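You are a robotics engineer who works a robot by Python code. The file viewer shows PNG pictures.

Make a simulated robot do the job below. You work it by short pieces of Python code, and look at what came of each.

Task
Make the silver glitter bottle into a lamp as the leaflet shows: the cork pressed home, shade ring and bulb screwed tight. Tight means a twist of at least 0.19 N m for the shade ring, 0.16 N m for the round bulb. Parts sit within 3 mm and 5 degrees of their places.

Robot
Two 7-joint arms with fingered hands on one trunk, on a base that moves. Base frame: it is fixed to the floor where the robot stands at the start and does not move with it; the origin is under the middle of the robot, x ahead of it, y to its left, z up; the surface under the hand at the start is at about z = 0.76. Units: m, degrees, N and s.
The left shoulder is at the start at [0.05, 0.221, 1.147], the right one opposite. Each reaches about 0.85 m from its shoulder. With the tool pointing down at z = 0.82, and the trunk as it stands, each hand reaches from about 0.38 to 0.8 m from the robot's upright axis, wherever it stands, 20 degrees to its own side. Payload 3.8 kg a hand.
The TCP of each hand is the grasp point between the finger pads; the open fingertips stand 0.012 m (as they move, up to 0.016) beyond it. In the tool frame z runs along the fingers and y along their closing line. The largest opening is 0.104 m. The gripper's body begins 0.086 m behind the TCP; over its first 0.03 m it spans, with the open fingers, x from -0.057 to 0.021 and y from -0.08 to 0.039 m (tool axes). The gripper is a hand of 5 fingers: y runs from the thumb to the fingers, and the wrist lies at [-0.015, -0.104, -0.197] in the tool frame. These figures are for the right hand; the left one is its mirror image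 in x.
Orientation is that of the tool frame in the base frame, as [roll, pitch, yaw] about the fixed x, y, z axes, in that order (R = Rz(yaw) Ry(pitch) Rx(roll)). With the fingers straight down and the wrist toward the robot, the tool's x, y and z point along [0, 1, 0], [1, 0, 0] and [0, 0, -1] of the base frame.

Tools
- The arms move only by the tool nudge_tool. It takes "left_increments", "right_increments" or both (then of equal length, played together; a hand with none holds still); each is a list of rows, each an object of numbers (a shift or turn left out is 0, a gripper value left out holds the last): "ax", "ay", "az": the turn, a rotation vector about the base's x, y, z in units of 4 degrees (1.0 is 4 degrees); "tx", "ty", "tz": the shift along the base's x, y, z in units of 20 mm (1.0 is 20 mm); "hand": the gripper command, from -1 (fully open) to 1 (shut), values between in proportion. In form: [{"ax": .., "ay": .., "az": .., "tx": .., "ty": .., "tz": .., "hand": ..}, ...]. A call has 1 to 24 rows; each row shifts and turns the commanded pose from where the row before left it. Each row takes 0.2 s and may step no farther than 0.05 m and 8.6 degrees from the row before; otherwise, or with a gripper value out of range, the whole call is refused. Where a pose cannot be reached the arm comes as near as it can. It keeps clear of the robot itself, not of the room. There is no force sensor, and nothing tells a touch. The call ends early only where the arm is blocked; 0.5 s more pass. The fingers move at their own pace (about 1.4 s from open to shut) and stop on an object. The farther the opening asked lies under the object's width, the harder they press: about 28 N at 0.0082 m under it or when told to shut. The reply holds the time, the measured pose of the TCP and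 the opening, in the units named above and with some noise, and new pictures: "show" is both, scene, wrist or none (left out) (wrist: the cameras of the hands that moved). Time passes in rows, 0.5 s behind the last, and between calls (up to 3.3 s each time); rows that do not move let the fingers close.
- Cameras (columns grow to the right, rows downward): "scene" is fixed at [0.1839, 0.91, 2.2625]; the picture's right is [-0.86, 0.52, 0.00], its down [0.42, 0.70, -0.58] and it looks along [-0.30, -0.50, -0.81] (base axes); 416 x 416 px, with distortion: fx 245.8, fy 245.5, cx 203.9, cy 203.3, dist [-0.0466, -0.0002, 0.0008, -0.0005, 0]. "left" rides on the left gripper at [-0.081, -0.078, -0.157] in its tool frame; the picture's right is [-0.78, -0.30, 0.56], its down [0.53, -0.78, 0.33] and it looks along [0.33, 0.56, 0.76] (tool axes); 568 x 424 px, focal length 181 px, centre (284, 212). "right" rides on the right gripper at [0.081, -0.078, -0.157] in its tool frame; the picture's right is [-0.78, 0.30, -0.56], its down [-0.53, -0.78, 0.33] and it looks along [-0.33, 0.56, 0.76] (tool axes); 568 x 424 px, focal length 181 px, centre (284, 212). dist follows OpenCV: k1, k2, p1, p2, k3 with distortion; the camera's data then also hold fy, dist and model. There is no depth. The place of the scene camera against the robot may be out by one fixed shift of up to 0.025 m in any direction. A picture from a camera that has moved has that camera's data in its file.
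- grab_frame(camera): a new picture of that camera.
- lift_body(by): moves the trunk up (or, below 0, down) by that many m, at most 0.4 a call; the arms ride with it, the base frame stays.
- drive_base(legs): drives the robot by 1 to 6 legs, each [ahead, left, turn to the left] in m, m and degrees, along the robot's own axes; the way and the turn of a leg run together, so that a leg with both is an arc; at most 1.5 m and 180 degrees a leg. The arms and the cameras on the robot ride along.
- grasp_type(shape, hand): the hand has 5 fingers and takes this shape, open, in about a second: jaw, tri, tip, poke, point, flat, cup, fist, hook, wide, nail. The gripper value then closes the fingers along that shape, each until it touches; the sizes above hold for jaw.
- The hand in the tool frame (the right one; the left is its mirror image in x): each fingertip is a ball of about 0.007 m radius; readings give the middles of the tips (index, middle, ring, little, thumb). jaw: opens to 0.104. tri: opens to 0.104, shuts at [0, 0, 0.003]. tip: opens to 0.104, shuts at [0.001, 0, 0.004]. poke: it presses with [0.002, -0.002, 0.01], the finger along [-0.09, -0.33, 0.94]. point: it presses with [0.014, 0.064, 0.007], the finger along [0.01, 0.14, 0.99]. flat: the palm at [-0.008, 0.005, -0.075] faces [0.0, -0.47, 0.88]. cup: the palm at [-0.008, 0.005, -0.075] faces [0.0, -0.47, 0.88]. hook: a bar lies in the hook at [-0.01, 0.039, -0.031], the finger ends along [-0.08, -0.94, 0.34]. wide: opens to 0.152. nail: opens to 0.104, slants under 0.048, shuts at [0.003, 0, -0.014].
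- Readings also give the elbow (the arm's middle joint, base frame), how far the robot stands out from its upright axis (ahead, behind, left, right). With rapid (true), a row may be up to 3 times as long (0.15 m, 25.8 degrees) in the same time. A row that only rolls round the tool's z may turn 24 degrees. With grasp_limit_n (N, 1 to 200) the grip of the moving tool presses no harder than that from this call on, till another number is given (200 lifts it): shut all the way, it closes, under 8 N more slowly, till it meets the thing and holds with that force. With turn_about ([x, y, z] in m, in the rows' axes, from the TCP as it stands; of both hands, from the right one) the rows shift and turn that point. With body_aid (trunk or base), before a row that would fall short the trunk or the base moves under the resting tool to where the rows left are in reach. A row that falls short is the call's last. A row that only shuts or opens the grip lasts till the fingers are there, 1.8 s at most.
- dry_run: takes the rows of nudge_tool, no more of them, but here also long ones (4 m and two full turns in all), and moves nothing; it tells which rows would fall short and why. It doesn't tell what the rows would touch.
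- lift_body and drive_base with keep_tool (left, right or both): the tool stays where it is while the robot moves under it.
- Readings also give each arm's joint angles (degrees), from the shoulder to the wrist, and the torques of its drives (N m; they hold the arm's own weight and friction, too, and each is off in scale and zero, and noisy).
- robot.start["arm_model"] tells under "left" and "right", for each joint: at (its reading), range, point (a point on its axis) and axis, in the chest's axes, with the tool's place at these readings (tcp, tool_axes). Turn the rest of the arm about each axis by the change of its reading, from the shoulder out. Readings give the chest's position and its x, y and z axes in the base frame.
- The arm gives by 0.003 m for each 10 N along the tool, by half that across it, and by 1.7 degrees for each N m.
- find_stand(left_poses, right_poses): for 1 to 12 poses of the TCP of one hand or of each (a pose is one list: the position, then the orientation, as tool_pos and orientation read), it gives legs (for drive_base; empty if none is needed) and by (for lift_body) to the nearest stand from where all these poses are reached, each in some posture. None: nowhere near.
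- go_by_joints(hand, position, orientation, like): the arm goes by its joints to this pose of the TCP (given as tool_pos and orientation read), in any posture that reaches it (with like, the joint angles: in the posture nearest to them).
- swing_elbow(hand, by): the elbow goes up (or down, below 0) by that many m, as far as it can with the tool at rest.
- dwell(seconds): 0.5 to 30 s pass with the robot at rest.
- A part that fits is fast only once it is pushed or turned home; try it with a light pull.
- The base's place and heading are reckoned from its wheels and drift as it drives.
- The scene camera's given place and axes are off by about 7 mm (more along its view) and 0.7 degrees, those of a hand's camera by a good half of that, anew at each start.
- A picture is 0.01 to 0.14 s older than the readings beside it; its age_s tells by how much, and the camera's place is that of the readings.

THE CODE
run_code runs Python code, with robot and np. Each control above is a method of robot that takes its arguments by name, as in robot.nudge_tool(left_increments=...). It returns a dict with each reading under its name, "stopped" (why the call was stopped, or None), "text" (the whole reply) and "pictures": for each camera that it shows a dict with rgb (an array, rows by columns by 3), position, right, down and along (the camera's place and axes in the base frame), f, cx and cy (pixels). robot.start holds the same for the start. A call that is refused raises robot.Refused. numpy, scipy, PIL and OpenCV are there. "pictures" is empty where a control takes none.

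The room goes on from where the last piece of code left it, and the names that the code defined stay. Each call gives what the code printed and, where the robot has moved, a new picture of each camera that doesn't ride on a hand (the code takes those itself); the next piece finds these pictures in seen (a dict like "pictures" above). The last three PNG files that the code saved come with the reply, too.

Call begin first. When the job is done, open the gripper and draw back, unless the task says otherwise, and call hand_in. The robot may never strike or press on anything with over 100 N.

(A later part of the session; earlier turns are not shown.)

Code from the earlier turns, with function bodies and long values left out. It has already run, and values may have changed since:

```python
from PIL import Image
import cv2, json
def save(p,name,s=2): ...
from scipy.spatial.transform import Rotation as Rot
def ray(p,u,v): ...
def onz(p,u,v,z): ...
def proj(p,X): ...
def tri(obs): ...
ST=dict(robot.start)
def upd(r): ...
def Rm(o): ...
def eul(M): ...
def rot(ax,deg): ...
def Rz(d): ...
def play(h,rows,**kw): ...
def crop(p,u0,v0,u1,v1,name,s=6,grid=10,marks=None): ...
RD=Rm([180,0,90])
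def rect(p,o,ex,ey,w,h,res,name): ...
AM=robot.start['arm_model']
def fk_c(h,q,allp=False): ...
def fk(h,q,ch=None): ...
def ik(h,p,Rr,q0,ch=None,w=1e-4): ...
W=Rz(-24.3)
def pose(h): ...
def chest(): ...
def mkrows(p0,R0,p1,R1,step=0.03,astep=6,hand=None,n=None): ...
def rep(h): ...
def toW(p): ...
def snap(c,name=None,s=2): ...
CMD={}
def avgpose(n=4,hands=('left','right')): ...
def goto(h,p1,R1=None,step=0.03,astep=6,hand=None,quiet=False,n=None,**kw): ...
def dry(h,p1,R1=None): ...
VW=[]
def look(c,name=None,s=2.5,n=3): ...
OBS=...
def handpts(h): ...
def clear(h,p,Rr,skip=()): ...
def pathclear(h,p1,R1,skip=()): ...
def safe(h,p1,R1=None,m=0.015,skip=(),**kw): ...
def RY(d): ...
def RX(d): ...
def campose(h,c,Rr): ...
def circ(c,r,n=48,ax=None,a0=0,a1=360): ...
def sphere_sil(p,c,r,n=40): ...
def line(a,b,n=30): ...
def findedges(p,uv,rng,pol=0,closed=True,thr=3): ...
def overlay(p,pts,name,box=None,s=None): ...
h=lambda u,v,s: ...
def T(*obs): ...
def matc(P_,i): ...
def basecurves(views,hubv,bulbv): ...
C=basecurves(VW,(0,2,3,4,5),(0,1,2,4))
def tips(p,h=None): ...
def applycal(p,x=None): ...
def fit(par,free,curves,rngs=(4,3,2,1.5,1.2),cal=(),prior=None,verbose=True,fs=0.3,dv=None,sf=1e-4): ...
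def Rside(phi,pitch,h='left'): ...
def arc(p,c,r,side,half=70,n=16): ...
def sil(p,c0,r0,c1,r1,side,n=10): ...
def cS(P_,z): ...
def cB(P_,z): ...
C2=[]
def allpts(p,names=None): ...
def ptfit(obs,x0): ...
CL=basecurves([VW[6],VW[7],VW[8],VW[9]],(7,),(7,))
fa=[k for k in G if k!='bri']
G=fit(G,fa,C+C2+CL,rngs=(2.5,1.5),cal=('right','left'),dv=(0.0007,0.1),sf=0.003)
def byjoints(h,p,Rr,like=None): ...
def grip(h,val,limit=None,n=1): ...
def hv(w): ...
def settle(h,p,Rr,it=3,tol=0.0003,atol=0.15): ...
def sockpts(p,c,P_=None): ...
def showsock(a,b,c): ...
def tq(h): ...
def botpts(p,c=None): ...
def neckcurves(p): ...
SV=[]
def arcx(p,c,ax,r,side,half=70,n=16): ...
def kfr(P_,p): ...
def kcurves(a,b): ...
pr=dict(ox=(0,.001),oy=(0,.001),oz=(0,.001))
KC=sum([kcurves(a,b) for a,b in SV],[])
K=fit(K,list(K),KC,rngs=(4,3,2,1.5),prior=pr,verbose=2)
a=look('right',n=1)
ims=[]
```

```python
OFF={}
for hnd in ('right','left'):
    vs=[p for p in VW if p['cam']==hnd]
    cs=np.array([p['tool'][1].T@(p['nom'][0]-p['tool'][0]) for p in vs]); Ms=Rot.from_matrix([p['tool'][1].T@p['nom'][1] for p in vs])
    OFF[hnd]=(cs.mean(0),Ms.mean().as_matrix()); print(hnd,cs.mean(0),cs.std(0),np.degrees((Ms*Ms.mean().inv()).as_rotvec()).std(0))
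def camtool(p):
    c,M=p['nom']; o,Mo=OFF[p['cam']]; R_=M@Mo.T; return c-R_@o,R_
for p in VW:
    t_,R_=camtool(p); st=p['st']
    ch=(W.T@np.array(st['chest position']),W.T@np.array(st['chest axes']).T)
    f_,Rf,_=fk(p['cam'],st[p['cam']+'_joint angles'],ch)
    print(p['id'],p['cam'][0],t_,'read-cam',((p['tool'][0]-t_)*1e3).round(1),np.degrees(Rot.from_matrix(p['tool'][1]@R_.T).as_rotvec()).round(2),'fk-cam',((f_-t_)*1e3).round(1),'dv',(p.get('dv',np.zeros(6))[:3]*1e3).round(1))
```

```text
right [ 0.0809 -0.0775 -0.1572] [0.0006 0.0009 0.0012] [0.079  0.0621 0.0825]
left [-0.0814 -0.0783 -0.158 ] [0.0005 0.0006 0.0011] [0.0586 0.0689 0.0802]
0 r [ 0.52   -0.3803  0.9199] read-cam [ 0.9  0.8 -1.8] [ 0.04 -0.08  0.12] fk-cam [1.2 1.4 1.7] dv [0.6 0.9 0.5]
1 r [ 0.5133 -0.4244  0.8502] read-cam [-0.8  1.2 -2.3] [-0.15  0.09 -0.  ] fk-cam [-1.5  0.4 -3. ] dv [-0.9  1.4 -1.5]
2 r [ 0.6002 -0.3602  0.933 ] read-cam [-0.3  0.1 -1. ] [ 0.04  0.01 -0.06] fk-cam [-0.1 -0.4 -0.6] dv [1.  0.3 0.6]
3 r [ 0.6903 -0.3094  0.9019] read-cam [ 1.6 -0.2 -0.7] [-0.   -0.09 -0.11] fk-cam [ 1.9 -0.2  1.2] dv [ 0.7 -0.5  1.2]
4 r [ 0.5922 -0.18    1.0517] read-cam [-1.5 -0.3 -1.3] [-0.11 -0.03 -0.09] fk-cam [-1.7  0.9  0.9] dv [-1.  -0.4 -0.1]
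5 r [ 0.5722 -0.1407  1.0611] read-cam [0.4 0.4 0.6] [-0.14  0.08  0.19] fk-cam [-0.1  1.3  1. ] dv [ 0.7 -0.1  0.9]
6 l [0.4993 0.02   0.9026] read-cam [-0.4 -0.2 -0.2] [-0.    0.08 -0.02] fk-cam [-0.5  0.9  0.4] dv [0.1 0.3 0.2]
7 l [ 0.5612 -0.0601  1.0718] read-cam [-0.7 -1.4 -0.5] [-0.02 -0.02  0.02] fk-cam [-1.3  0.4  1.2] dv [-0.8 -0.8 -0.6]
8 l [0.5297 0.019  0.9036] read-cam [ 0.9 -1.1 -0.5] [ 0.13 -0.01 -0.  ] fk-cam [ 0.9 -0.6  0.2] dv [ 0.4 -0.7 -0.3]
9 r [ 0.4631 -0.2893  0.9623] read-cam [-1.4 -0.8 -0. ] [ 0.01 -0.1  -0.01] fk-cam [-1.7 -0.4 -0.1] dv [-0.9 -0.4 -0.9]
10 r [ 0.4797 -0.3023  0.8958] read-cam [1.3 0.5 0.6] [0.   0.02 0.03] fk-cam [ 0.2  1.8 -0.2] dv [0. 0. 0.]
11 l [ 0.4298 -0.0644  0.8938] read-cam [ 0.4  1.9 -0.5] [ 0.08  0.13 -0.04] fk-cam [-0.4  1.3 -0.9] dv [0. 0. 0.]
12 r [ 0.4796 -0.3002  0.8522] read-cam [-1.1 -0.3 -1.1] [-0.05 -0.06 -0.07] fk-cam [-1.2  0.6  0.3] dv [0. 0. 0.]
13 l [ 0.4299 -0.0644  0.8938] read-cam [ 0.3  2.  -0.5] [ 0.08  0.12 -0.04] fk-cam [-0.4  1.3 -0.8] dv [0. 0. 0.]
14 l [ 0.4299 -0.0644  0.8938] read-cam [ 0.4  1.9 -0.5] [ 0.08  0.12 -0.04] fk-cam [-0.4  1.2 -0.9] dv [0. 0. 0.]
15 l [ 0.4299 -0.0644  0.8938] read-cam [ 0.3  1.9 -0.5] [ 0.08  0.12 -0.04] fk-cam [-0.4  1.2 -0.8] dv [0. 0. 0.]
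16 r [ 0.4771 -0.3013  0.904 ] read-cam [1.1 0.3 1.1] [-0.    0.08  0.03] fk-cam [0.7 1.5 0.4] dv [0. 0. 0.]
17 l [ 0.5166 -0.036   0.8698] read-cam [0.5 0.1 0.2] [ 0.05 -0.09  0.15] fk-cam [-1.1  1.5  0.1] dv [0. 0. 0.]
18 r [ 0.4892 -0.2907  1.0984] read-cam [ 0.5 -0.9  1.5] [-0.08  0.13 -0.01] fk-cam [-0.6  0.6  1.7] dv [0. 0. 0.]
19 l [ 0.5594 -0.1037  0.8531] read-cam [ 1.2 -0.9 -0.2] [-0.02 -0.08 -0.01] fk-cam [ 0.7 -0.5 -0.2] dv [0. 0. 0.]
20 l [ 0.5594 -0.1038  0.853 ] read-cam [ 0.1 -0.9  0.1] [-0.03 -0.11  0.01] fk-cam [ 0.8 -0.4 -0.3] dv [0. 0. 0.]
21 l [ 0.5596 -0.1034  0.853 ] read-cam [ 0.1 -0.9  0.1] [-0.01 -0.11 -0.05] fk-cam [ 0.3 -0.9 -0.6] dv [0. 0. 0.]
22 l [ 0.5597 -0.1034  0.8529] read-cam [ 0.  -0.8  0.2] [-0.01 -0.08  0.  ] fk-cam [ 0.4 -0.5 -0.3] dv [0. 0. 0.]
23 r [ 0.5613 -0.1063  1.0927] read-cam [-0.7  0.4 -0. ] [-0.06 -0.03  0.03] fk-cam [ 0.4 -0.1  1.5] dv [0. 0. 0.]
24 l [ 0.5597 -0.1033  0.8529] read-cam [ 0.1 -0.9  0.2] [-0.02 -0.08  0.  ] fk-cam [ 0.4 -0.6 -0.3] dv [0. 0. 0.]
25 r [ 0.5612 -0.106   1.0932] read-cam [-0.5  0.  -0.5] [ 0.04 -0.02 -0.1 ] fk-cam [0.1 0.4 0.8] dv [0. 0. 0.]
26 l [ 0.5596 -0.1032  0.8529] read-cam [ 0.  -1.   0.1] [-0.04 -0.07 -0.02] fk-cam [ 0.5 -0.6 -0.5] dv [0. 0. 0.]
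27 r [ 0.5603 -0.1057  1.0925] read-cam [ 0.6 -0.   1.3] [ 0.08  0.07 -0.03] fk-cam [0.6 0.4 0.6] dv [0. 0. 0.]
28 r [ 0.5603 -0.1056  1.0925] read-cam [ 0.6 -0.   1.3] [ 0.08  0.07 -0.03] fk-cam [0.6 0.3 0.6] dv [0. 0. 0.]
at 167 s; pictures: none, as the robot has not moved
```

```python
def fkst(hnd,st):
    ch=(W.T@np.array(st['chest position']),W.T@np.array(st['chest axes']).T)
    return fk(hnd,st[hnd+'_joint angles'],ch)[:2]
FKB={}
for hnd in ('right','left'):
    vs=[p for p in VW if p['cam']==hnd]
    FKB[hnd]=np.mean([p['tool'][1].T@(p['tool'][0]-fkst(hnd,p['st'])[0]) for p in vs],0); print(FKB[hnd])
OFF['right']=(np.array([.081,-.0777,-.1572]),OFF['right'][1]); OFF['left']=(np.array([-.081,-.0777,-.1572]),OFF['left'][1])
def fuse(p):
    if 'raw' not in p: p['raw']=(p['tool'],p['nom'])
    (t_,R_),(c,M)=p['raw']; o,Mo=OFF[p['cam']]; Rc=M@Mo.T; tc=c-R_@o
    f_,Rf=fkst(p['cam'],p['st']); f_=f_+R_@FKB[p['cam']]
    T_=0.55*t_+0.28*f_+0.17*tc; Rn=Rot.from_matrix([R_,Rc]).mean().as_matrix()
    p['tool']=(T_,Rn); p['nom']=(T_+Rn@o,Rn@Mo); p.pop('dv',None); applycal(p); return p
for p in VW: fuse(p)
_look=look
def look(c,name=None,s=2.5,n=2):
    p=fuse(_look(c,name,s,n))
    if c=='right': p['rt']=p['tool']
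    else: p['rt']=fpose('right')
    return p
def fpose(hnd):
    t_,R_=pose(hnd); f_,Rf=fkst(hnd,ST); return 0.66*t_+0.34*(f_+R_@FKB[hnd]),R_
G=fit(G,fa,C+C2+CL,rngs=(2.5,1.5),cal=('right','left'),dv=(0.0004,0.07),sf=0.003)
for p in VW: applycal(p)
for a,b in SV: a['rt']=a['tool']; b['rt']=a['tool']
K=fit(K,list(K),KC,rngs=(4,3,2,1.5),prior=pr,verbose=2)
for a,b in SV: fit(G,['bx','by','bz'],neckcurves(b),prior={k:(G[k],0.001) for k in('bx','by','bz')})
```

```text
[-0.0004  0.0001  0.0006]
[-0.0003  0.0002  0.0002]
all med 0.168 {'m0x': 0.4297, 'm0y': -0.433, 'm1x': 0.4316, 'm1y': 0.0051, 'm2x': 0.7516, 'm2y': 0.0039, 'm3x': 0.7474, 'm3y': -0.4352, 'mz': 0.7714, 'hx': 0.6457, 'hy': -0.3027, 'hz': 0.7927, 'hri': 0.0199, 'hro': 0.0293, 'ux': 0.4799, 'uy': -0.3779, 'uz': 0.829, 'ur': 0.0233, 'rx': 0.6499, 'ry': -0.1342, 'rz': 0.7835, 'rri': 0.0203, 'rro': 0.0279, 'sx': 0.4803, 'sy': -0.302, 'sz': 0.8649, 'sri': 0.0141, 'sro': 0.0191, 'sfz': 0.8351, 'sfr': 0.0268, 'sbz': 0.8016, 'sbr': 0.0167, 'tx': 0.645, 'ty': -0.3025, 'tz': 0.8716, 'tr': 0.075, 'tbr': 0.0884, 'bx': 0.5611, 'by': -0.1052, 'bz': 1.0008, 'bro': 0.0144, 'bbr': 0.0339} {'right': array([ 0.0019, -0.0019, -0.0091,  0.0019,  0.0019, -0.0013, -0.0016]), 'left': array([-0.0002,  0.0001,  0.0006,  0.    ,  0.0065,  0.0035,  0.0003])}
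dv 0 [-0.2  0.1  0.1] [ 0.03 -0.05  0.02]
dv 1 [-0.2  0.6 -0.3] [ 0.05 -0.04  0.03]
dv 2 [ 0.4 -0.   0.3] [-0.02  0.   -0.02]
dv 3 [-0.1 -0.   0.2] [0.05 0.01 0.01]
dv 4 [0.2 0.  0.1] [-0.04  0.07  0.02]
dv 5 [-0.1 -0.2  0.2] [-0.02 -0.03  0.01]
dv 6 [0.2 0.2 0.1] [-0.02  0.01  0.03]
dv 7 [-0.2  0.  -0.1] [-0.03 -0.    0.01]
dv 8 [-0.1 -0.5 -0.2] [-0.    0.02 -0.06]
dv 9 [-0.  -0.3 -0.3] [-0.04  0.04 -0.03]
cork/22 n10 0.08 -0.06 | brass/22 n4 0.40 -0.23 | cork/22 n10 0.20 +0.20 | brass/22 n10 0.19 +0.13 | root/22 n16 0.17 -0.15 | tip/22 n16 0.15 +0.15 | sin/23 n12 0.16 +0.16 | sfl/23 n13 0.71 -0.56 | sb/23 n12 0.14 -0.08 | cork/24 n10 0.96 -0.96 | brass/24 n6 1.29 -1.29 | cork/24 n10 0.55 -0.55 | brass/24 n10 0.84 -0.84 | root/24 n16 0.35 +0.17 | tip/24 n16 0.17 +0.02 | sin/25 n11 0.11 +0.00 | sfl/25 n14 0.19 -0.11 | sb/25 n11 0.42 +0.42 | cork/26 n10 0.18 +0.18 | brass/26 n7 0.19 +0.19 | cork/26 n10 0.04 +0.03 | brass/26 n10 0.06 +0.05 | root/26 n16 0.09 +0.00 | tip/26 n16 0.54 -0.54 | sin/27 n12 0.25 -0.23 | sfl/27 n13 0.14 +0.12 | sb/27 n14 0.53 +0.53
all med 0.216 {'kx': -0.0044, 'ky': 0.0004, 'kz': 0.0512, 'ka': -0.0194, 'kb': -0.0022, 'kr': 0.0091, 'kbr': 0.0166, 'kl': 0.0276, 'ktr': 0.0078, 'ox': -0.0002, 'oy': -0.0002, 'oz': 0.0002} {}
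all med 0.101 {'bx': 0.5602, 'by': -0.1052, 'bz': 1.0007} {}
all med 0.1 {'bx': 0.5602, 'by': -0.1052, 'bz': 1.0007} {}
all med 0.11 {'bx': 0.5603, 'by': -0.1051, 'bz': 1.0006} {}
at 167 s; pictures: none, as the robot has not moved
```

```python
BT=np.array([0.5605,-0.1052,0]); BZ=1.0007
def align(a,b):
    a=np.array(a)/np.linalg.norm(a); b=np.array(b)/np.linalg.norm(b); v=np.cross(a,b); s=np.linalg.norm(v)
    return np.eye(3) if s<1e-9 else Rot.from_rotvec(v/s*np.arctan2(s,a@b)).as_matrix()
def toolfor(cpos,yaw,kc,kax):
    R0=Rz(yaw)@RD; Rr=align(R0@np.array(kax),[0,0,1])@R0
    return np.array(cpos)-Rr@np.array(kc),Rr
kc=[K['kx'],K['ky'],K['kz']]; kax=[K['ka'],K['kb'],-1]
p1,R1=toolfor(BT+[0,0,BZ+K['kl']+0.004],55,kc,kax)
goto('right',p1+[0,0,0.006],R1); goto('right',p1,R1,step=0.003)
def corkstate(pic=True):
    b=look('left'); 
    g=fit(G,['bx','by','bz'],neckcurves(b)[:2],prior={k:(v,0.001) for k,v in zip(('bx','by','bz'),(BT[0],BT[1],BZ))},verbose=0)
    k=fit(K,['ox','oy','oz'],kcurves(None,b),rngs=(5,3,2,1.5),prior=dict(ox=(0,.001),oy=(0,.001),oz=(0,.002)),verbose=0)
    c,ax=kfr(k,b); c0,_=kfr(dict(K,ox=0,oy=0,oz=0),b)
    print('bottle',round(g['bx'],4),round(g['by'],4),'root(vis)',c,'root(kin)',c0,'tip(vis)',c-ax*K['kl'],'ax',ax)
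    if pic: overlay(b,[c_[2](k,b) for c_ in kcurves(None,b)]+[c_[2](g,b) for c_ in neckcurves(b)],'a.png',box=(370,20,568,200))
    return b
b=corkstate()
a=look('right'); overlay(a,botpts(a)[:1]+[c_[2](K,a) for c_ in kcurves(a,None)],'b.png',box=(220,215,310,290))
```

```text
right W pos [ 0.5563 -0.1016  1.0901] ori [180.    1.4 144.7] w 0.0256 q [60.0, 29.4, -36.0, 89.9, 65.7, -85.7, -15.6] elb [ 0.26  -0.347  1.129] t 167.8
right W pos [ 0.556  -0.1039  1.0826] ori [180.    1.4 144.9] w 0.0256 q [59.4, 29.5, -36.1, 89.8, 65.6, -85.1, -16.1] elb [ 0.258 -0.347  1.122] t 168.7
view 29 left tool [ 0.5597 -0.1041  0.853 ] [-179.9   80.   128.3]
bottle 0.5599 -0.105 root(vis) [ 0.5613 -0.1058  1.0326] root(kin) [ 0.5614 -0.1066  1.032 ] tip(vis) [ 0.5614 -0.1059  1.005 ] ax [-0.0054  0.0011  1.    ]
view 30 right tool [ 0.5561 -0.1039  1.0829] [-180.     1.4  144.9]
at 171 s; pictures: scene, a.png, b.png
```

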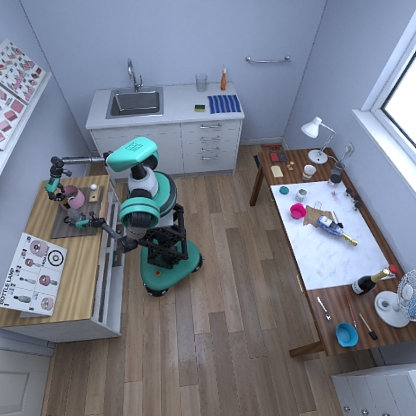

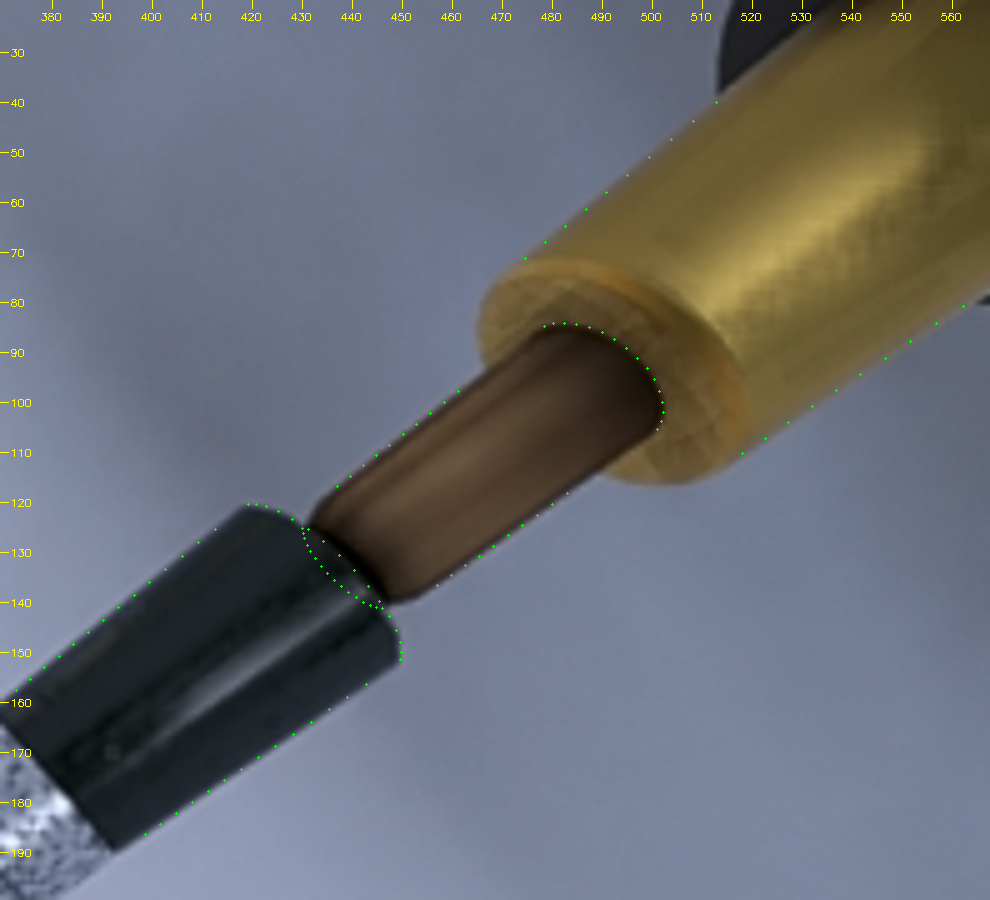

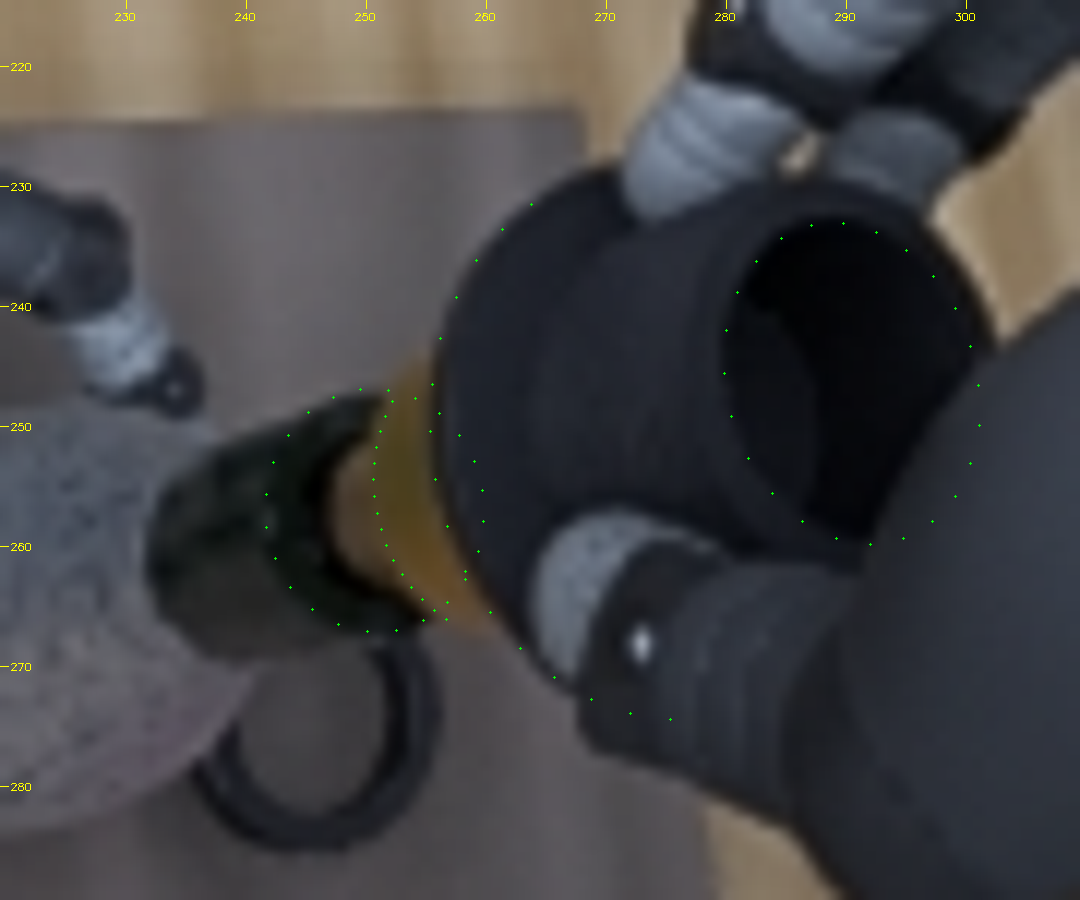

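```python
def jac(h):
    q=ST[h+'_joint angles']; m=AM[h]; c,Cc=chest(); Tm=np.eye(4); J=[]; tcp=pose(h)[0]
    for i in range(7):
        a=np.array(m['axis'][i]); a=a/np.linalg.norm(a); pt=np.array(m['point'][i])
        aw=Cc@Tm[:3,:3]@a; pw=c+Cc@(Tm[:3,:3]@pt+Tm[:3,3]); J.append(np.r_[np.cross(aw,tcp-pw),aw])
        Ri=Rot.from_rotvec(a*np.radians(q[i]-m['at'][i])).as_matrix(); Ti=np.eye(4); Ti[:3,:3]=Ri; Ti[:3,3]=pt-Ri@pt; Tm=Tm@Ti
    return np.array(J)
SIG=np.array([.7,.7,.5,.5,.08,.08,.04])
def force(h,t0):
    J=jac(h)[:,:3]; return np.linalg.lstsq(J/SIG[:,None],(tq(h)-t0)/SIG,rcond=None)[0]
goto('right',CMD['right'][0]+[-0.0008,0.0005,-0.002],quiet=True); T0=tq('right'); print(T0)
def step(h,d,t0,**kw):
    goto(h,CMD[h][0]+d,step=0.002,quiet=True,**kw); e=fpose(h)[0]-CMD[h][0]; F=force(h,t0)
    print('cmd z %.4f'%CMD[h][0][2],'lag',(e*1e3).round(1),'F',F.round(1),'w',ST[h+'_width'],tq(h)); return e,F
for i in range(4):
    e,F=step('right',np.array([0,0,-0.003]),T0)
    if e[2]>0.004: break
b=corkstate()
```

```text
[22.65  1.66  7.52  4.75  0.2   0.76 -0.18]
cmd z 1.0783 lag [ 0.8 -0.2  0.7] F [-0.  -0.1 -0.5] w 0.0256 [21.5   2.75  7.58  4.94  0.17  0.71 -0.17]
cmd z 1.0753 lag [ 1.  -1.1 -0.2] F [-0.2  0.1 -0. ] w 0.0256 [22.19  1.89  7.67  4.88  0.25  0.75 -0.18]
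cmd z 1.0723 lag [ 1.3 -0.8 -0.1] F [-0.1 -0.1 -0.3] w 0.0256 [21.81  2.57  7.62  4.82  0.22  0.72 -0.18]
cmd z 1.0693 lag [ 1.8 -0.5  0.8] F [ 0.3  0.6 -4. ] w 0.0256 [19.13  2.87  6.57  4.44  0.1   0.51 -0.15]
view 31 left tool [ 0.5597 -0.1041  0.853 ] [179.6  80.  127.8]
bottle 0.56 -0.1049 root(vis) [ 0.5605 -0.105   1.0192] root(kin) [ 0.5617 -0.1055  1.019 ] tip(vis) [ 0.5608 -0.1051  0.9917] ax [-0.0082  0.0031  1.    ]
at 175 s; pictures: scene, a.png
```

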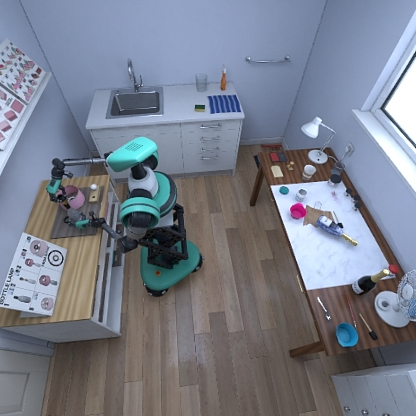

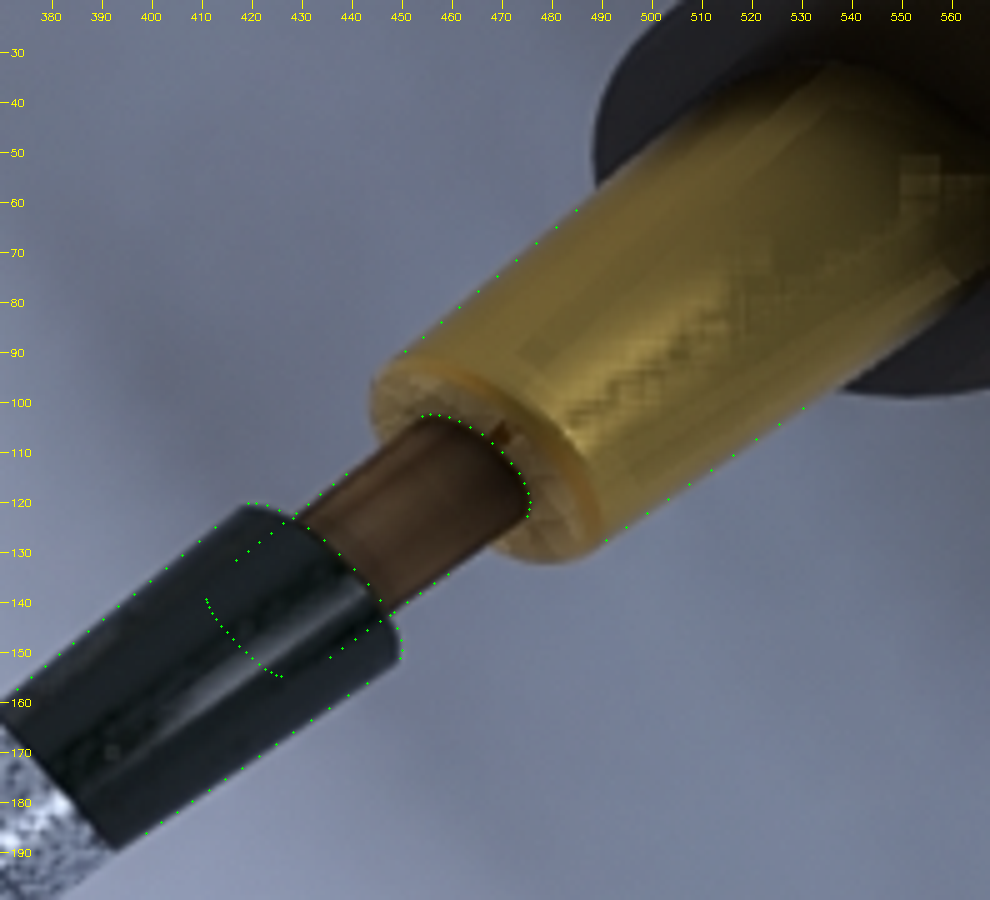

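```python
for i in range(8):
    e,F=step('right',np.array([0,0,-0.003]),T0)
    if F[2]<-25 or e[2]>0.008: break
b=corkstate()
a=look('right'); overlay(a,[c_[2](K,a) for c_ in kcurves(a,None)],'b.png',box=(220,215,310,290))
```

```text
cmd z 1.0663 lag [ 0.6 -0.2  2.5] F [-0.2  0.  -6.5] w 0.0255 [18.36  3.24  5.3   3.87 -0.05  0.11 -0.15]
cmd z 1.0633 lag [0.6 0.7 2.3] F [ 0.6  0.7 -7. ] w 0.0256 [17.63  3.34  5.56  3.68 -0.01  0.29 -0.18]
cmd z 1.0603 lag [1.3 0.1 2.7] F [ 1.3  1.2 -8.9] w 0.0256 [16.63  2.59  4.99  3.7  -0.14  0.26 -0.19]
cmd z 1.0573 lag [1.2 0.  5. ] F [  0.9   1.1 -11.4] w 0.0256 [15.03  3.6   3.98  3.26 -0.19 -0.04 -0.17]
cmd z 1.0543 lag [0.2 1.3 7.3] F [  2.    1.9 -15.1] w 0.0259 [12.96  4.02  2.92  2.2  -0.36 -0.14 -0.21]
cmd z 1.0513 lag [-0.1 -0.1  9.1] F [  2.6   2.2 -19.6] w 0.0259 [10.44  4.36  1.6   1.18 -0.49 -0.42 -0.31]
view 32 left tool [ 0.5598 -0.1045  0.8527] [179.6  80.  127.8]
bottle 0.5603 -0.1046 root(vis) [ 0.5599 -0.1042  1.0097] root(kin) [ 0.5601 -0.1045  1.009 ] tip(vis) [ 0.5603 -0.1041  0.9822] ax [-0.0147 -0.003   0.9999]
view 33 right tool [ 0.5546 -0.1021  1.06  ] [179.5   1.7 144.9]
at 182 s; pictures: scene, a.png, b.png
```

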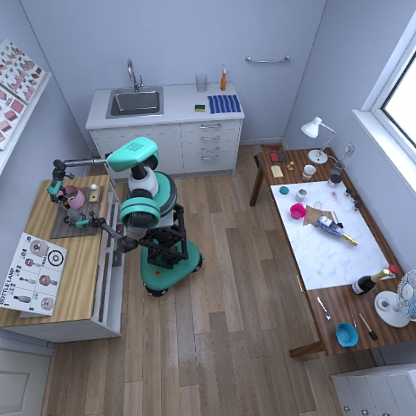

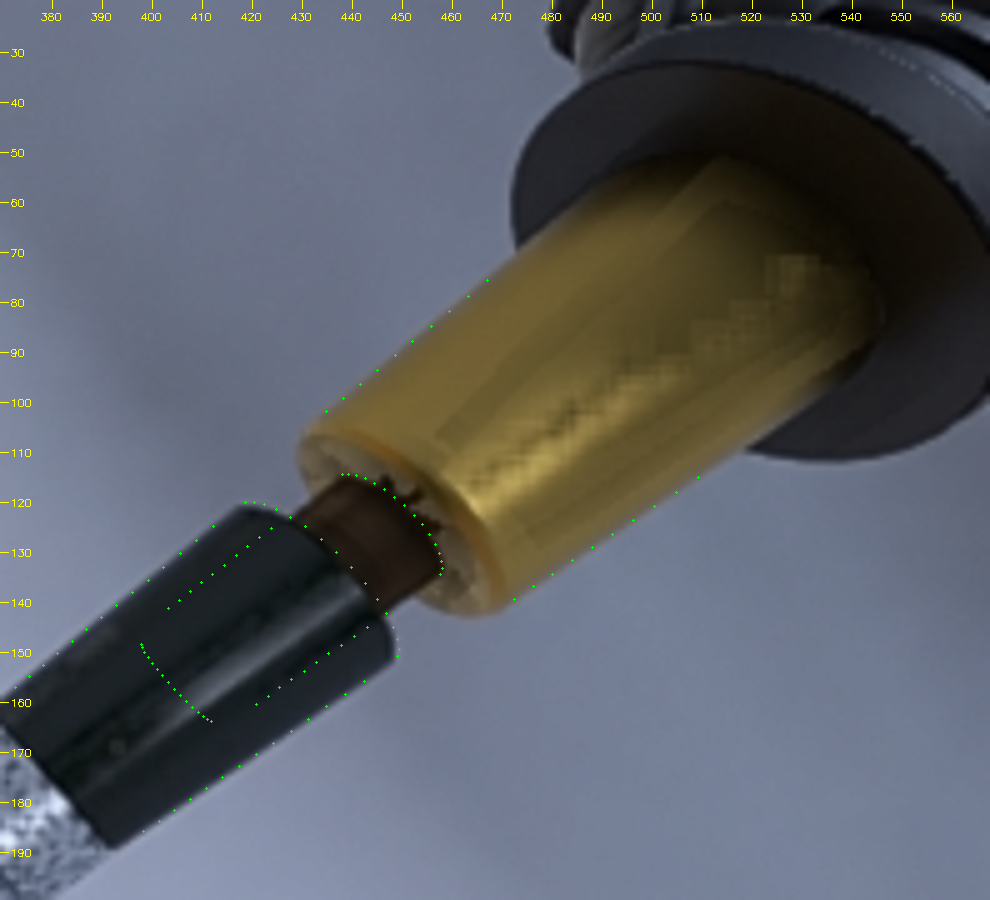

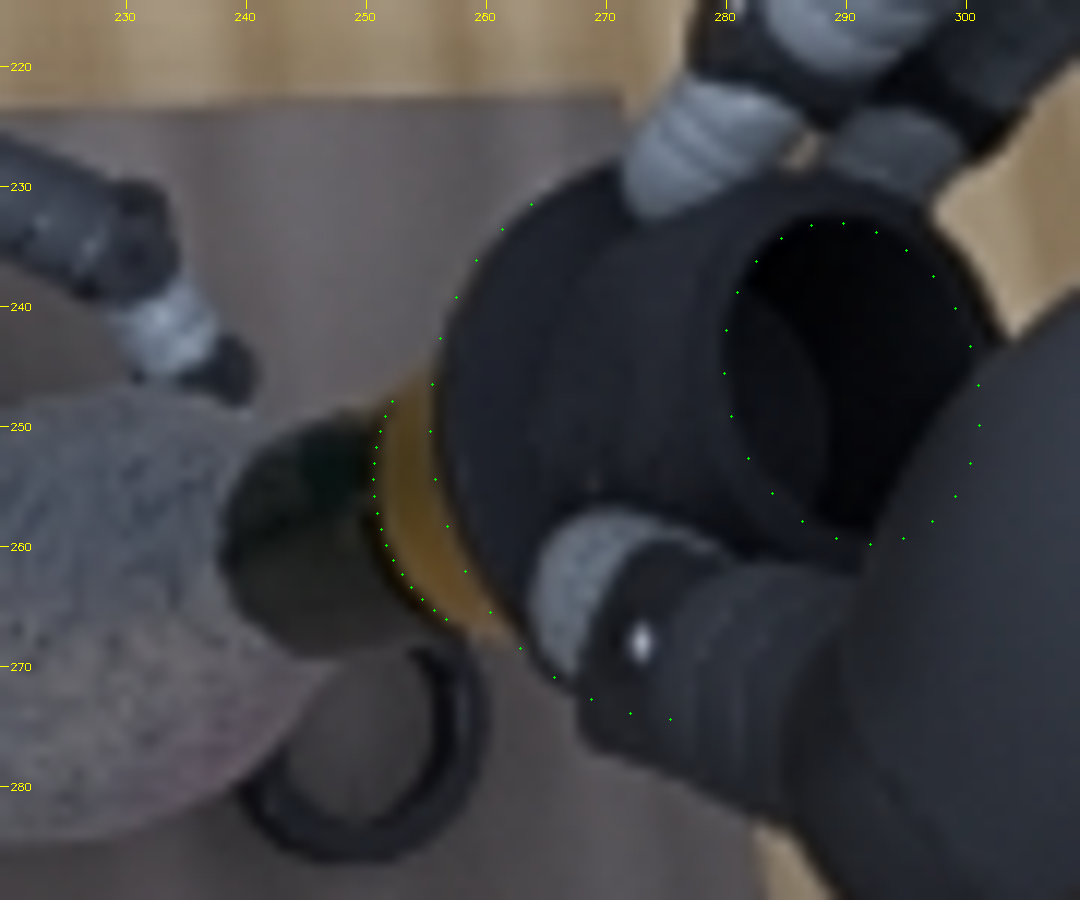

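```python
for i in range(5):
    e,F=step('right',np.array([0,0,-0.003]),T0)
    if F[2]<-42 or e[2]>0.017: break
b=corkstate()
a=look('right'); overlay(a,[c_[2](K,a) for c_ in kcurves(a,None)],'b.png',box=(220,215,310,290))
```

```text
cmd z 1.0483 lag [ 0.7  0.3 11. ] F [  3.5   2.9 -23.4] w 0.0261 [ 8.97  4.29  0.15  0.15 -0.68 -0.59 -0.27]
cmd z 1.0453 lag [1.2 0.6 9.3] F [  2.5   2.5 -18.3] w 0.0261 [11.08  4.26  1.93  1.46 -0.42 -0.3  -0.26]
cmd z 1.0423 lag [0.4 0.2 9.9] F [  3.5   3.9 -21.6] w 0.0261 [ 9.81  2.63  0.96  0.75 -0.46 -0.28 -0.28]
cmd z 1.0393 lag [ 0.   0.5 12.8] F [  2.9   4.6 -25.2] w 0.0262 [ 7.58  3.53 -0.81  0.7  -0.39 -0.64 -0.23]
cmd z 1.0363 lag [-0.1  0.6 15.2] F [  3.8   5.9 -31.8] w 0.0263 [ 4.81  2.92 -3.21 -1.21 -0.52 -1.01 -0.3 ]
view 34 left tool [ 0.5593 -0.1045  0.8529] [179.3   80.   127.45]
bottle 0.5602 -0.1042 root(vis) [ 0.56   -0.1041  1.0025] root(kin) [ 0.5606 -0.1043  1.0007] tip(vis) [ 0.5604 -0.104   0.975 ] ax [-0.0161 -0.002   0.9999]
view 35 right tool [ 0.5547 -0.1018  1.0523] [179.5   1.8 144.8]
at 188 s; pictures: scene, a.png, b.png
```

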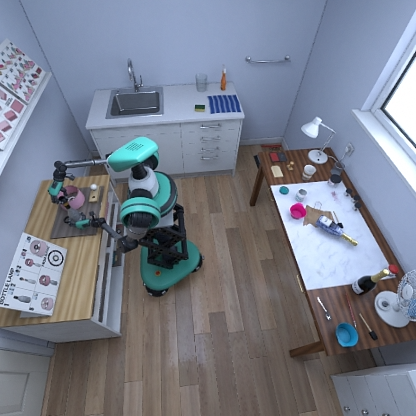

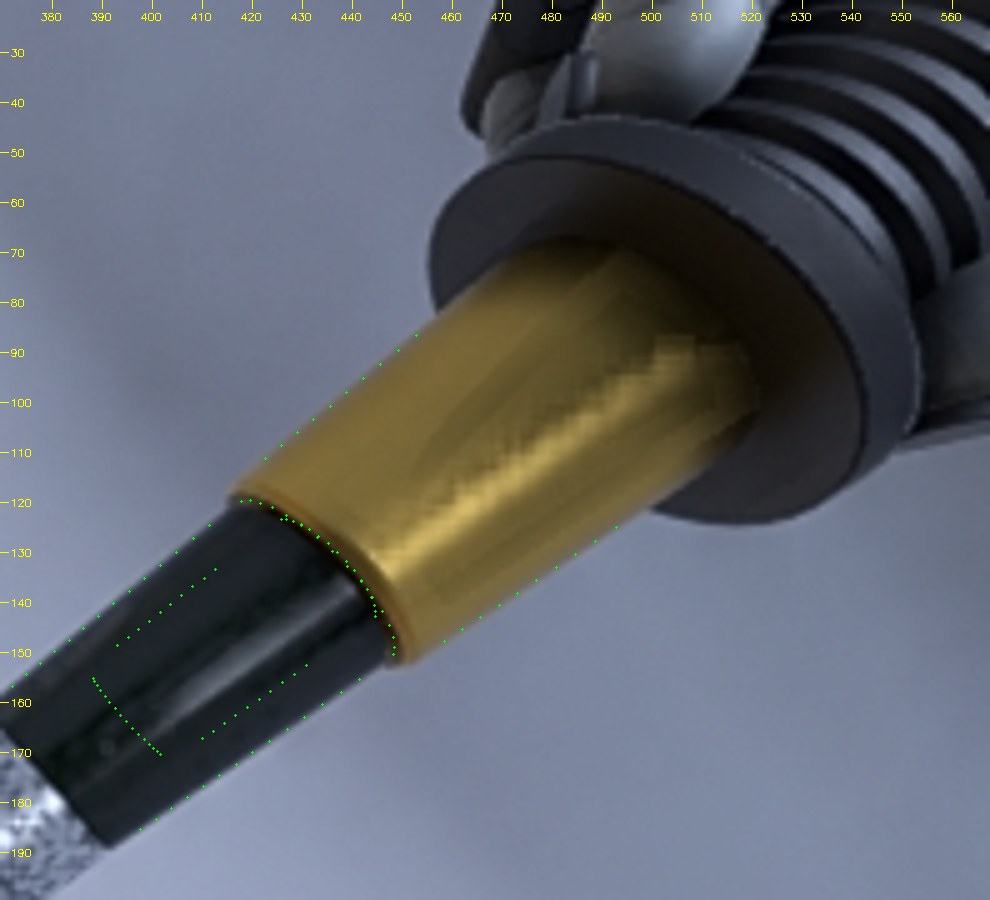

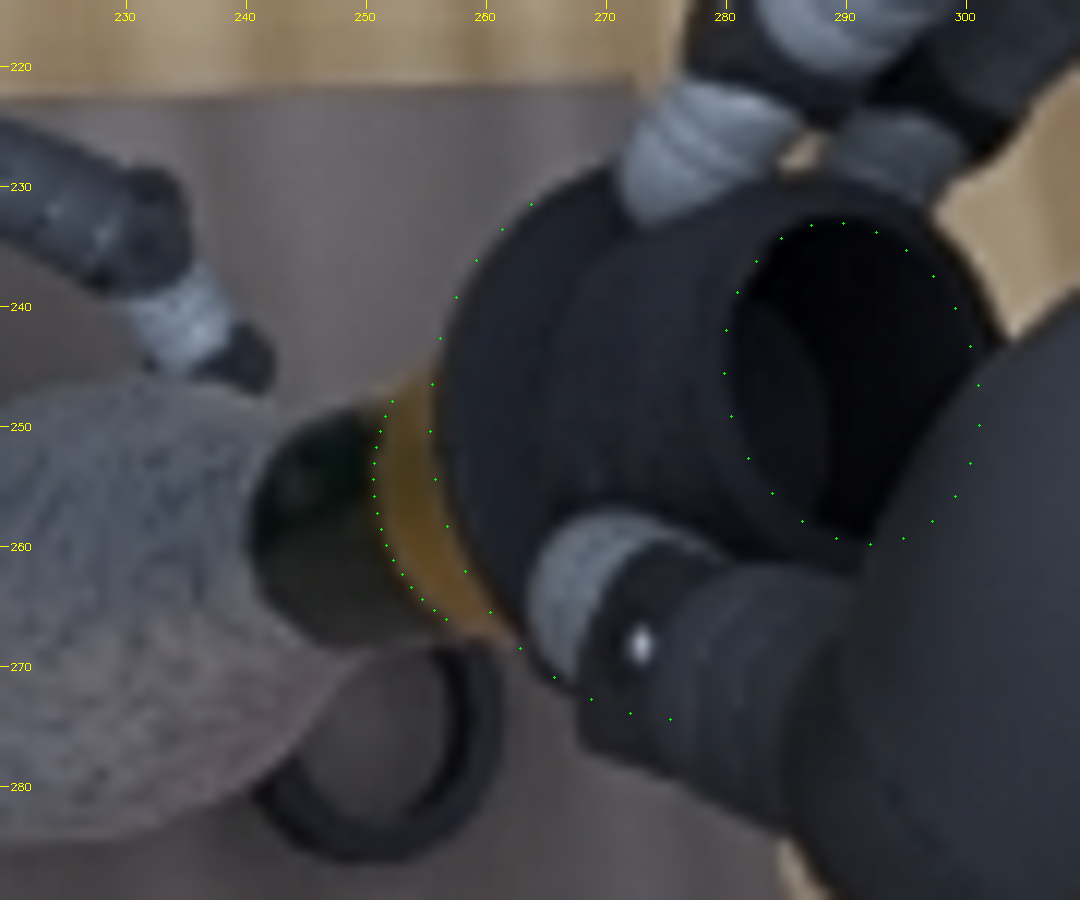

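```python
def flcurves(p):
    return [('flb',p,lambda P_,p:arcx(p,np.array([P_['fx'],P_['fy'],P_['fz']]),[0,0,1],P_['fr'],'far',50,20),0,False),
            ('flb2',p,lambda P_,p:arcx(p,np.array([P_['fx'],P_['fy'],P_['fz']]),[0,0,1],P_['fr'],'near',80,20),0,False),
            ('flt',p,lambda P_,p:arcx(p,np.array([P_['fx'],P_['fy'],P_['fz']+P_['ft']]),[0,0,1],P_['fr'],'near',80,20),0,False)]
FL=dict(fx=.5598,fy=-.1043,fz=1.0345,fr=.0268,ft=.004)
def flange(b,free=('fx','fy','fz','ft')):
    f=fit(FL,list(free),flcurves(b),rngs=(5,3,2,1.5),verbose=0); print({k:round(float(v),4) for k,v in f.items()}); return f
FL=flange(b)
step('right',np.array([0,0,-0.003]),T0)
b=look('left'); flange(b)
overlay(b,[c_[2](FL,b) for c_ in flcurves(b)],'a.png',box=(370,20,568,200))
goto('right',CMD['right'][0]+[0,0,0.016],step=0.003,quiet=True)
step('right',np.array([0,0,0.002]),T0)
b=look('left'); flange(b)
step('right',np.array([0,0,0.002]),T0)
b=look('left'); flange(b)
crop(b,370,20,568,200,'b.png',s=5)
```

```text
{'fx': 0.5599, 'fy': -0.1042, 'fz': 1.0347, 'fr': 0.0268, 'ft': 0.0041}
cmd z 1.0333 lag [-0.2  0.3 18. ] F [  4.8   7.  -37.1] w 0.0269 [ 1.95  3.07 -4.95 -2.37 -0.68 -1.26 -0.31]
view 36 left tool [ 0.5593 -0.1041  0.8529] [179.3  80.  127.5]
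{'fx': 0.5583, 'fy': -0.1034, 'fz': 1.0335, 'fr': 0.0268, 'ft': 0.004}
cmd z 1.0513 lag [ 0.3 -0.9 -0. ] F [-1.1 -0.4 -0.6] w 0.0261 [21.36  2.12  7.48  4.97  0.24  0.48 -0.14]
view 37 left tool [ 0.5598 -0.1034  0.8535] [179.8  80.  127.9]
{'fx': 0.5601, 'fy': -0.1043, 'fz': 1.0353, 'fr': 0.0268, 'ft': 0.004}
cmd z 1.0533 lag [ 0.4 -0.9 -2. ] F [-1.5 -1.   3.1] w 0.0261 [23.84  1.81  8.54  5.6   0.33  0.7  -0.13]
view 38 left tool [ 0.5599 -0.1033  0.8534] [179.8  80.  127.9]
{'fx': 0.56, 'fy': -0.1042, 'fz': 1.0352, 'fr': 0.0268, 'ft': 0.0039}
at 194 s; pictures: scene, a.png, b.png
```

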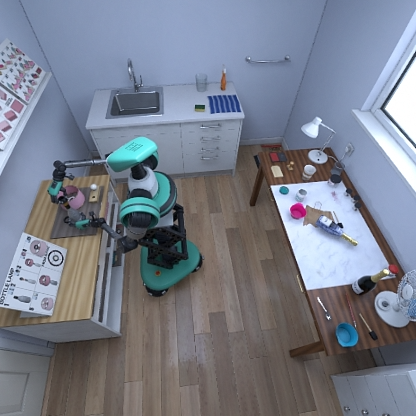

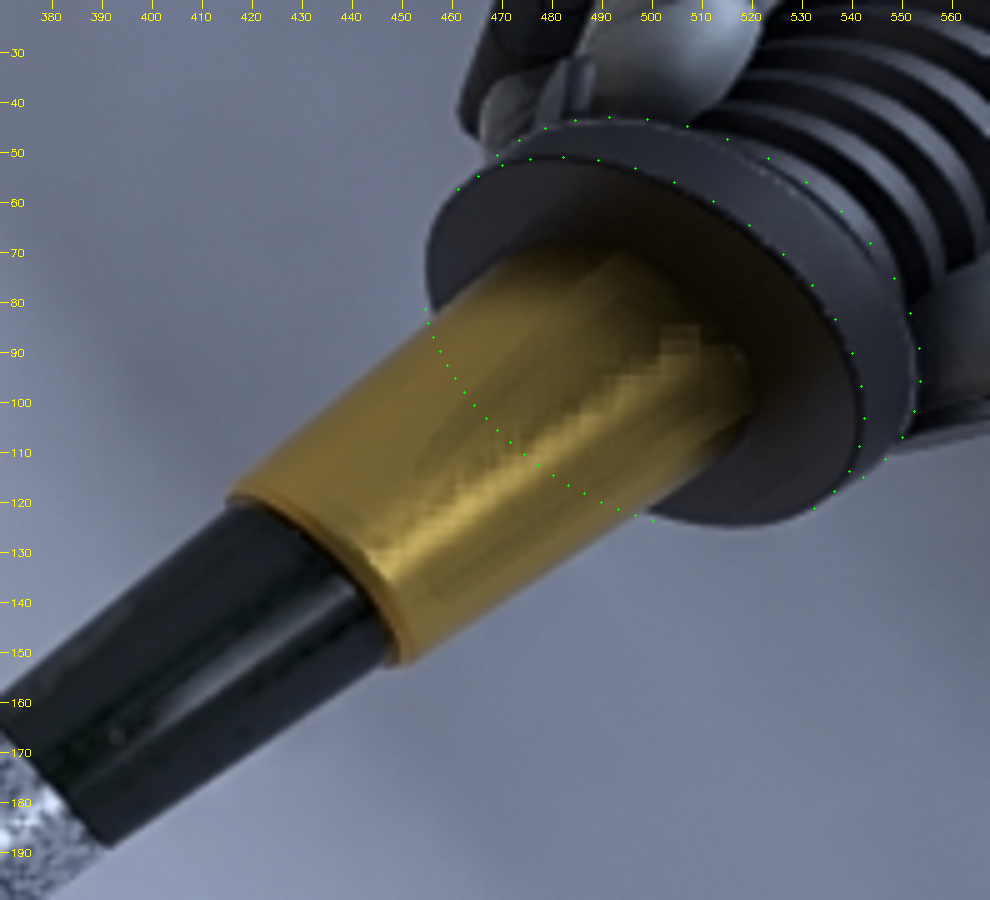

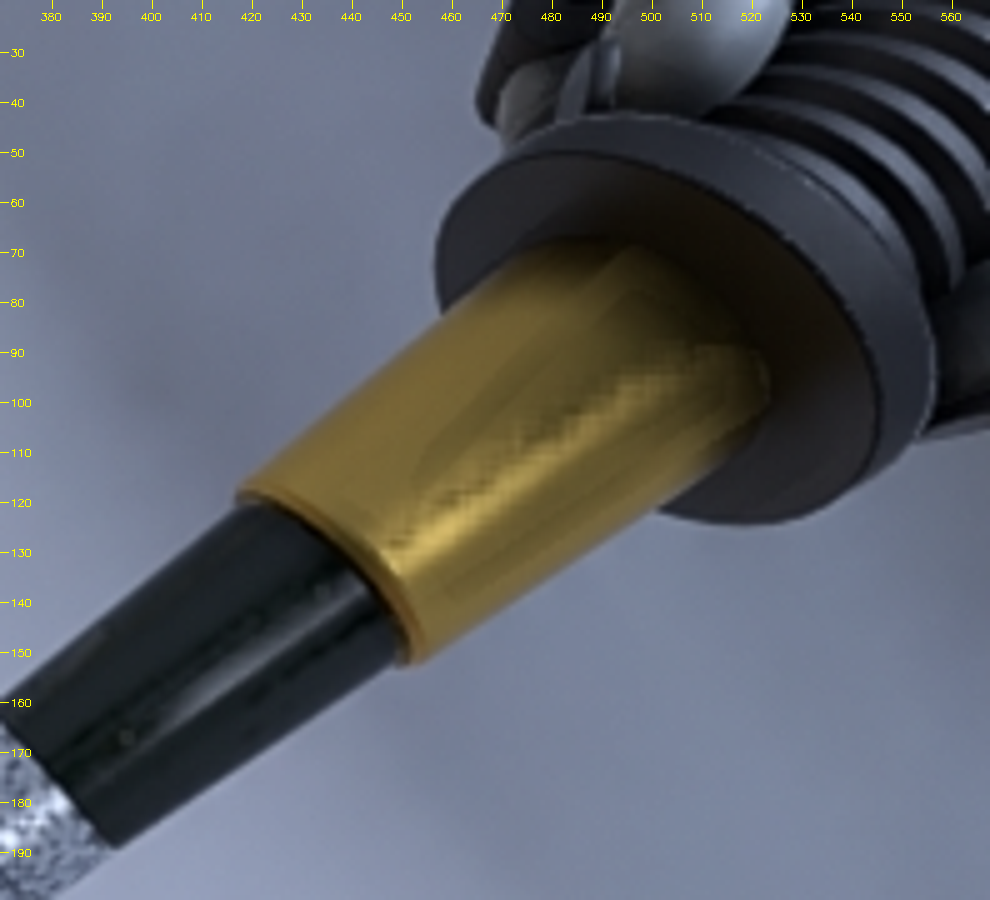

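```python
step('right',np.array([0,0,-0.002]),T0)
grip('right',hv(0.062),n=2)
goto('right',CMD['right'][0]+[0,0,0.04],step=0.01)
b=look('left'); FL=flange(b)
a1=look('right')
goto('right',[0.5605,-0.125,1.095],Rz(-10)@RD)
a2=look('right')
def topcurves(p): return [('sin',p,lambda P_,p:circ(cS(P_,'sz'),G['sri'],24),1,True),('sfl',p,lambda P_,p:arc(p,[P_['sx'],P_['sy'],P_['sz']-.0295],G['sfr'],'near',90),0,False)]
S2=dict(sx=.560,sy=-.1045,sz=1.064)
S2=fit(S2,list(S2),topcurves(a1)+topcurves(a2),verbose=2)
overlay(a2,[c_[2](S2,a2) for c_ in topcurves(a2)],'a.png'); crop(b,370,0,568,200,'b.png',s=5)
OBS['bottle']=(0.5605,-0.105,0.035,1.065); OBS['socket']=(0.4807,-0.3012,0.04,0.802)
```

```text
cmd z 1.0513 lag [ 0.4 -1.   0. ] F [-1.4 -0.4  0. ] w 0.0261 [21.03  2.64  7.7   5.74  0.3   0.5  -0.11]
right w 0.0603 tips [[0.0095, 0.0377, 0.004], [-0.0077, 0.0381, 0.0039], [-0.0256, -0.0082, -0.0577], [-0.0361, -0.0081, -0.0623], [-0.0001, -0.0396, 0.0029]]
right W pos [ 0.5557 -0.102   1.0927] ori [180.    1.4 144.9] w 0.0603 q [60.2, 29.2, -35.7, 89.9, 65.7, -86.2, -15.7] elb [ 0.259 -0.347  1.132] t 197.4
view 39 left tool [ 0.5599 -0.1033  0.8533] [179.8  80.  127.9]
{'fx': 0.5613, 'fy': -0.1048, 'fz': 1.0357, 'fr': 0.0268, 'ft': 0.0039}
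view 40 right tool [ 0.5558 -0.102   1.0925] [-180.     1.4  144.9]
right W pos [ 0.5614 -0.1246  1.0953] ori [179.8   0.   79.5] w 0.0603 q [60.3, 26.4, -42.0, 100.3, 28.7, -102.2, 50.4] elb [ 0.266 -0.329  1.125] t 202.1
view 41 right tool [ 0.5614 -0.1246  1.0948] [179.9  -0.1  79.7]
sin/40 n16 0.06 +0.01 | sfl/40 n14 0.30 -0.28 | sin/41 n19 0.12 +0.03 | sfl/41 n15 0.30 -0.20
all med 0.166 {'sx': 0.5597, 'sy': -0.1046, 'sz': 1.0647} {}
at 203 s; pictures: scene, a.png, b.png
```

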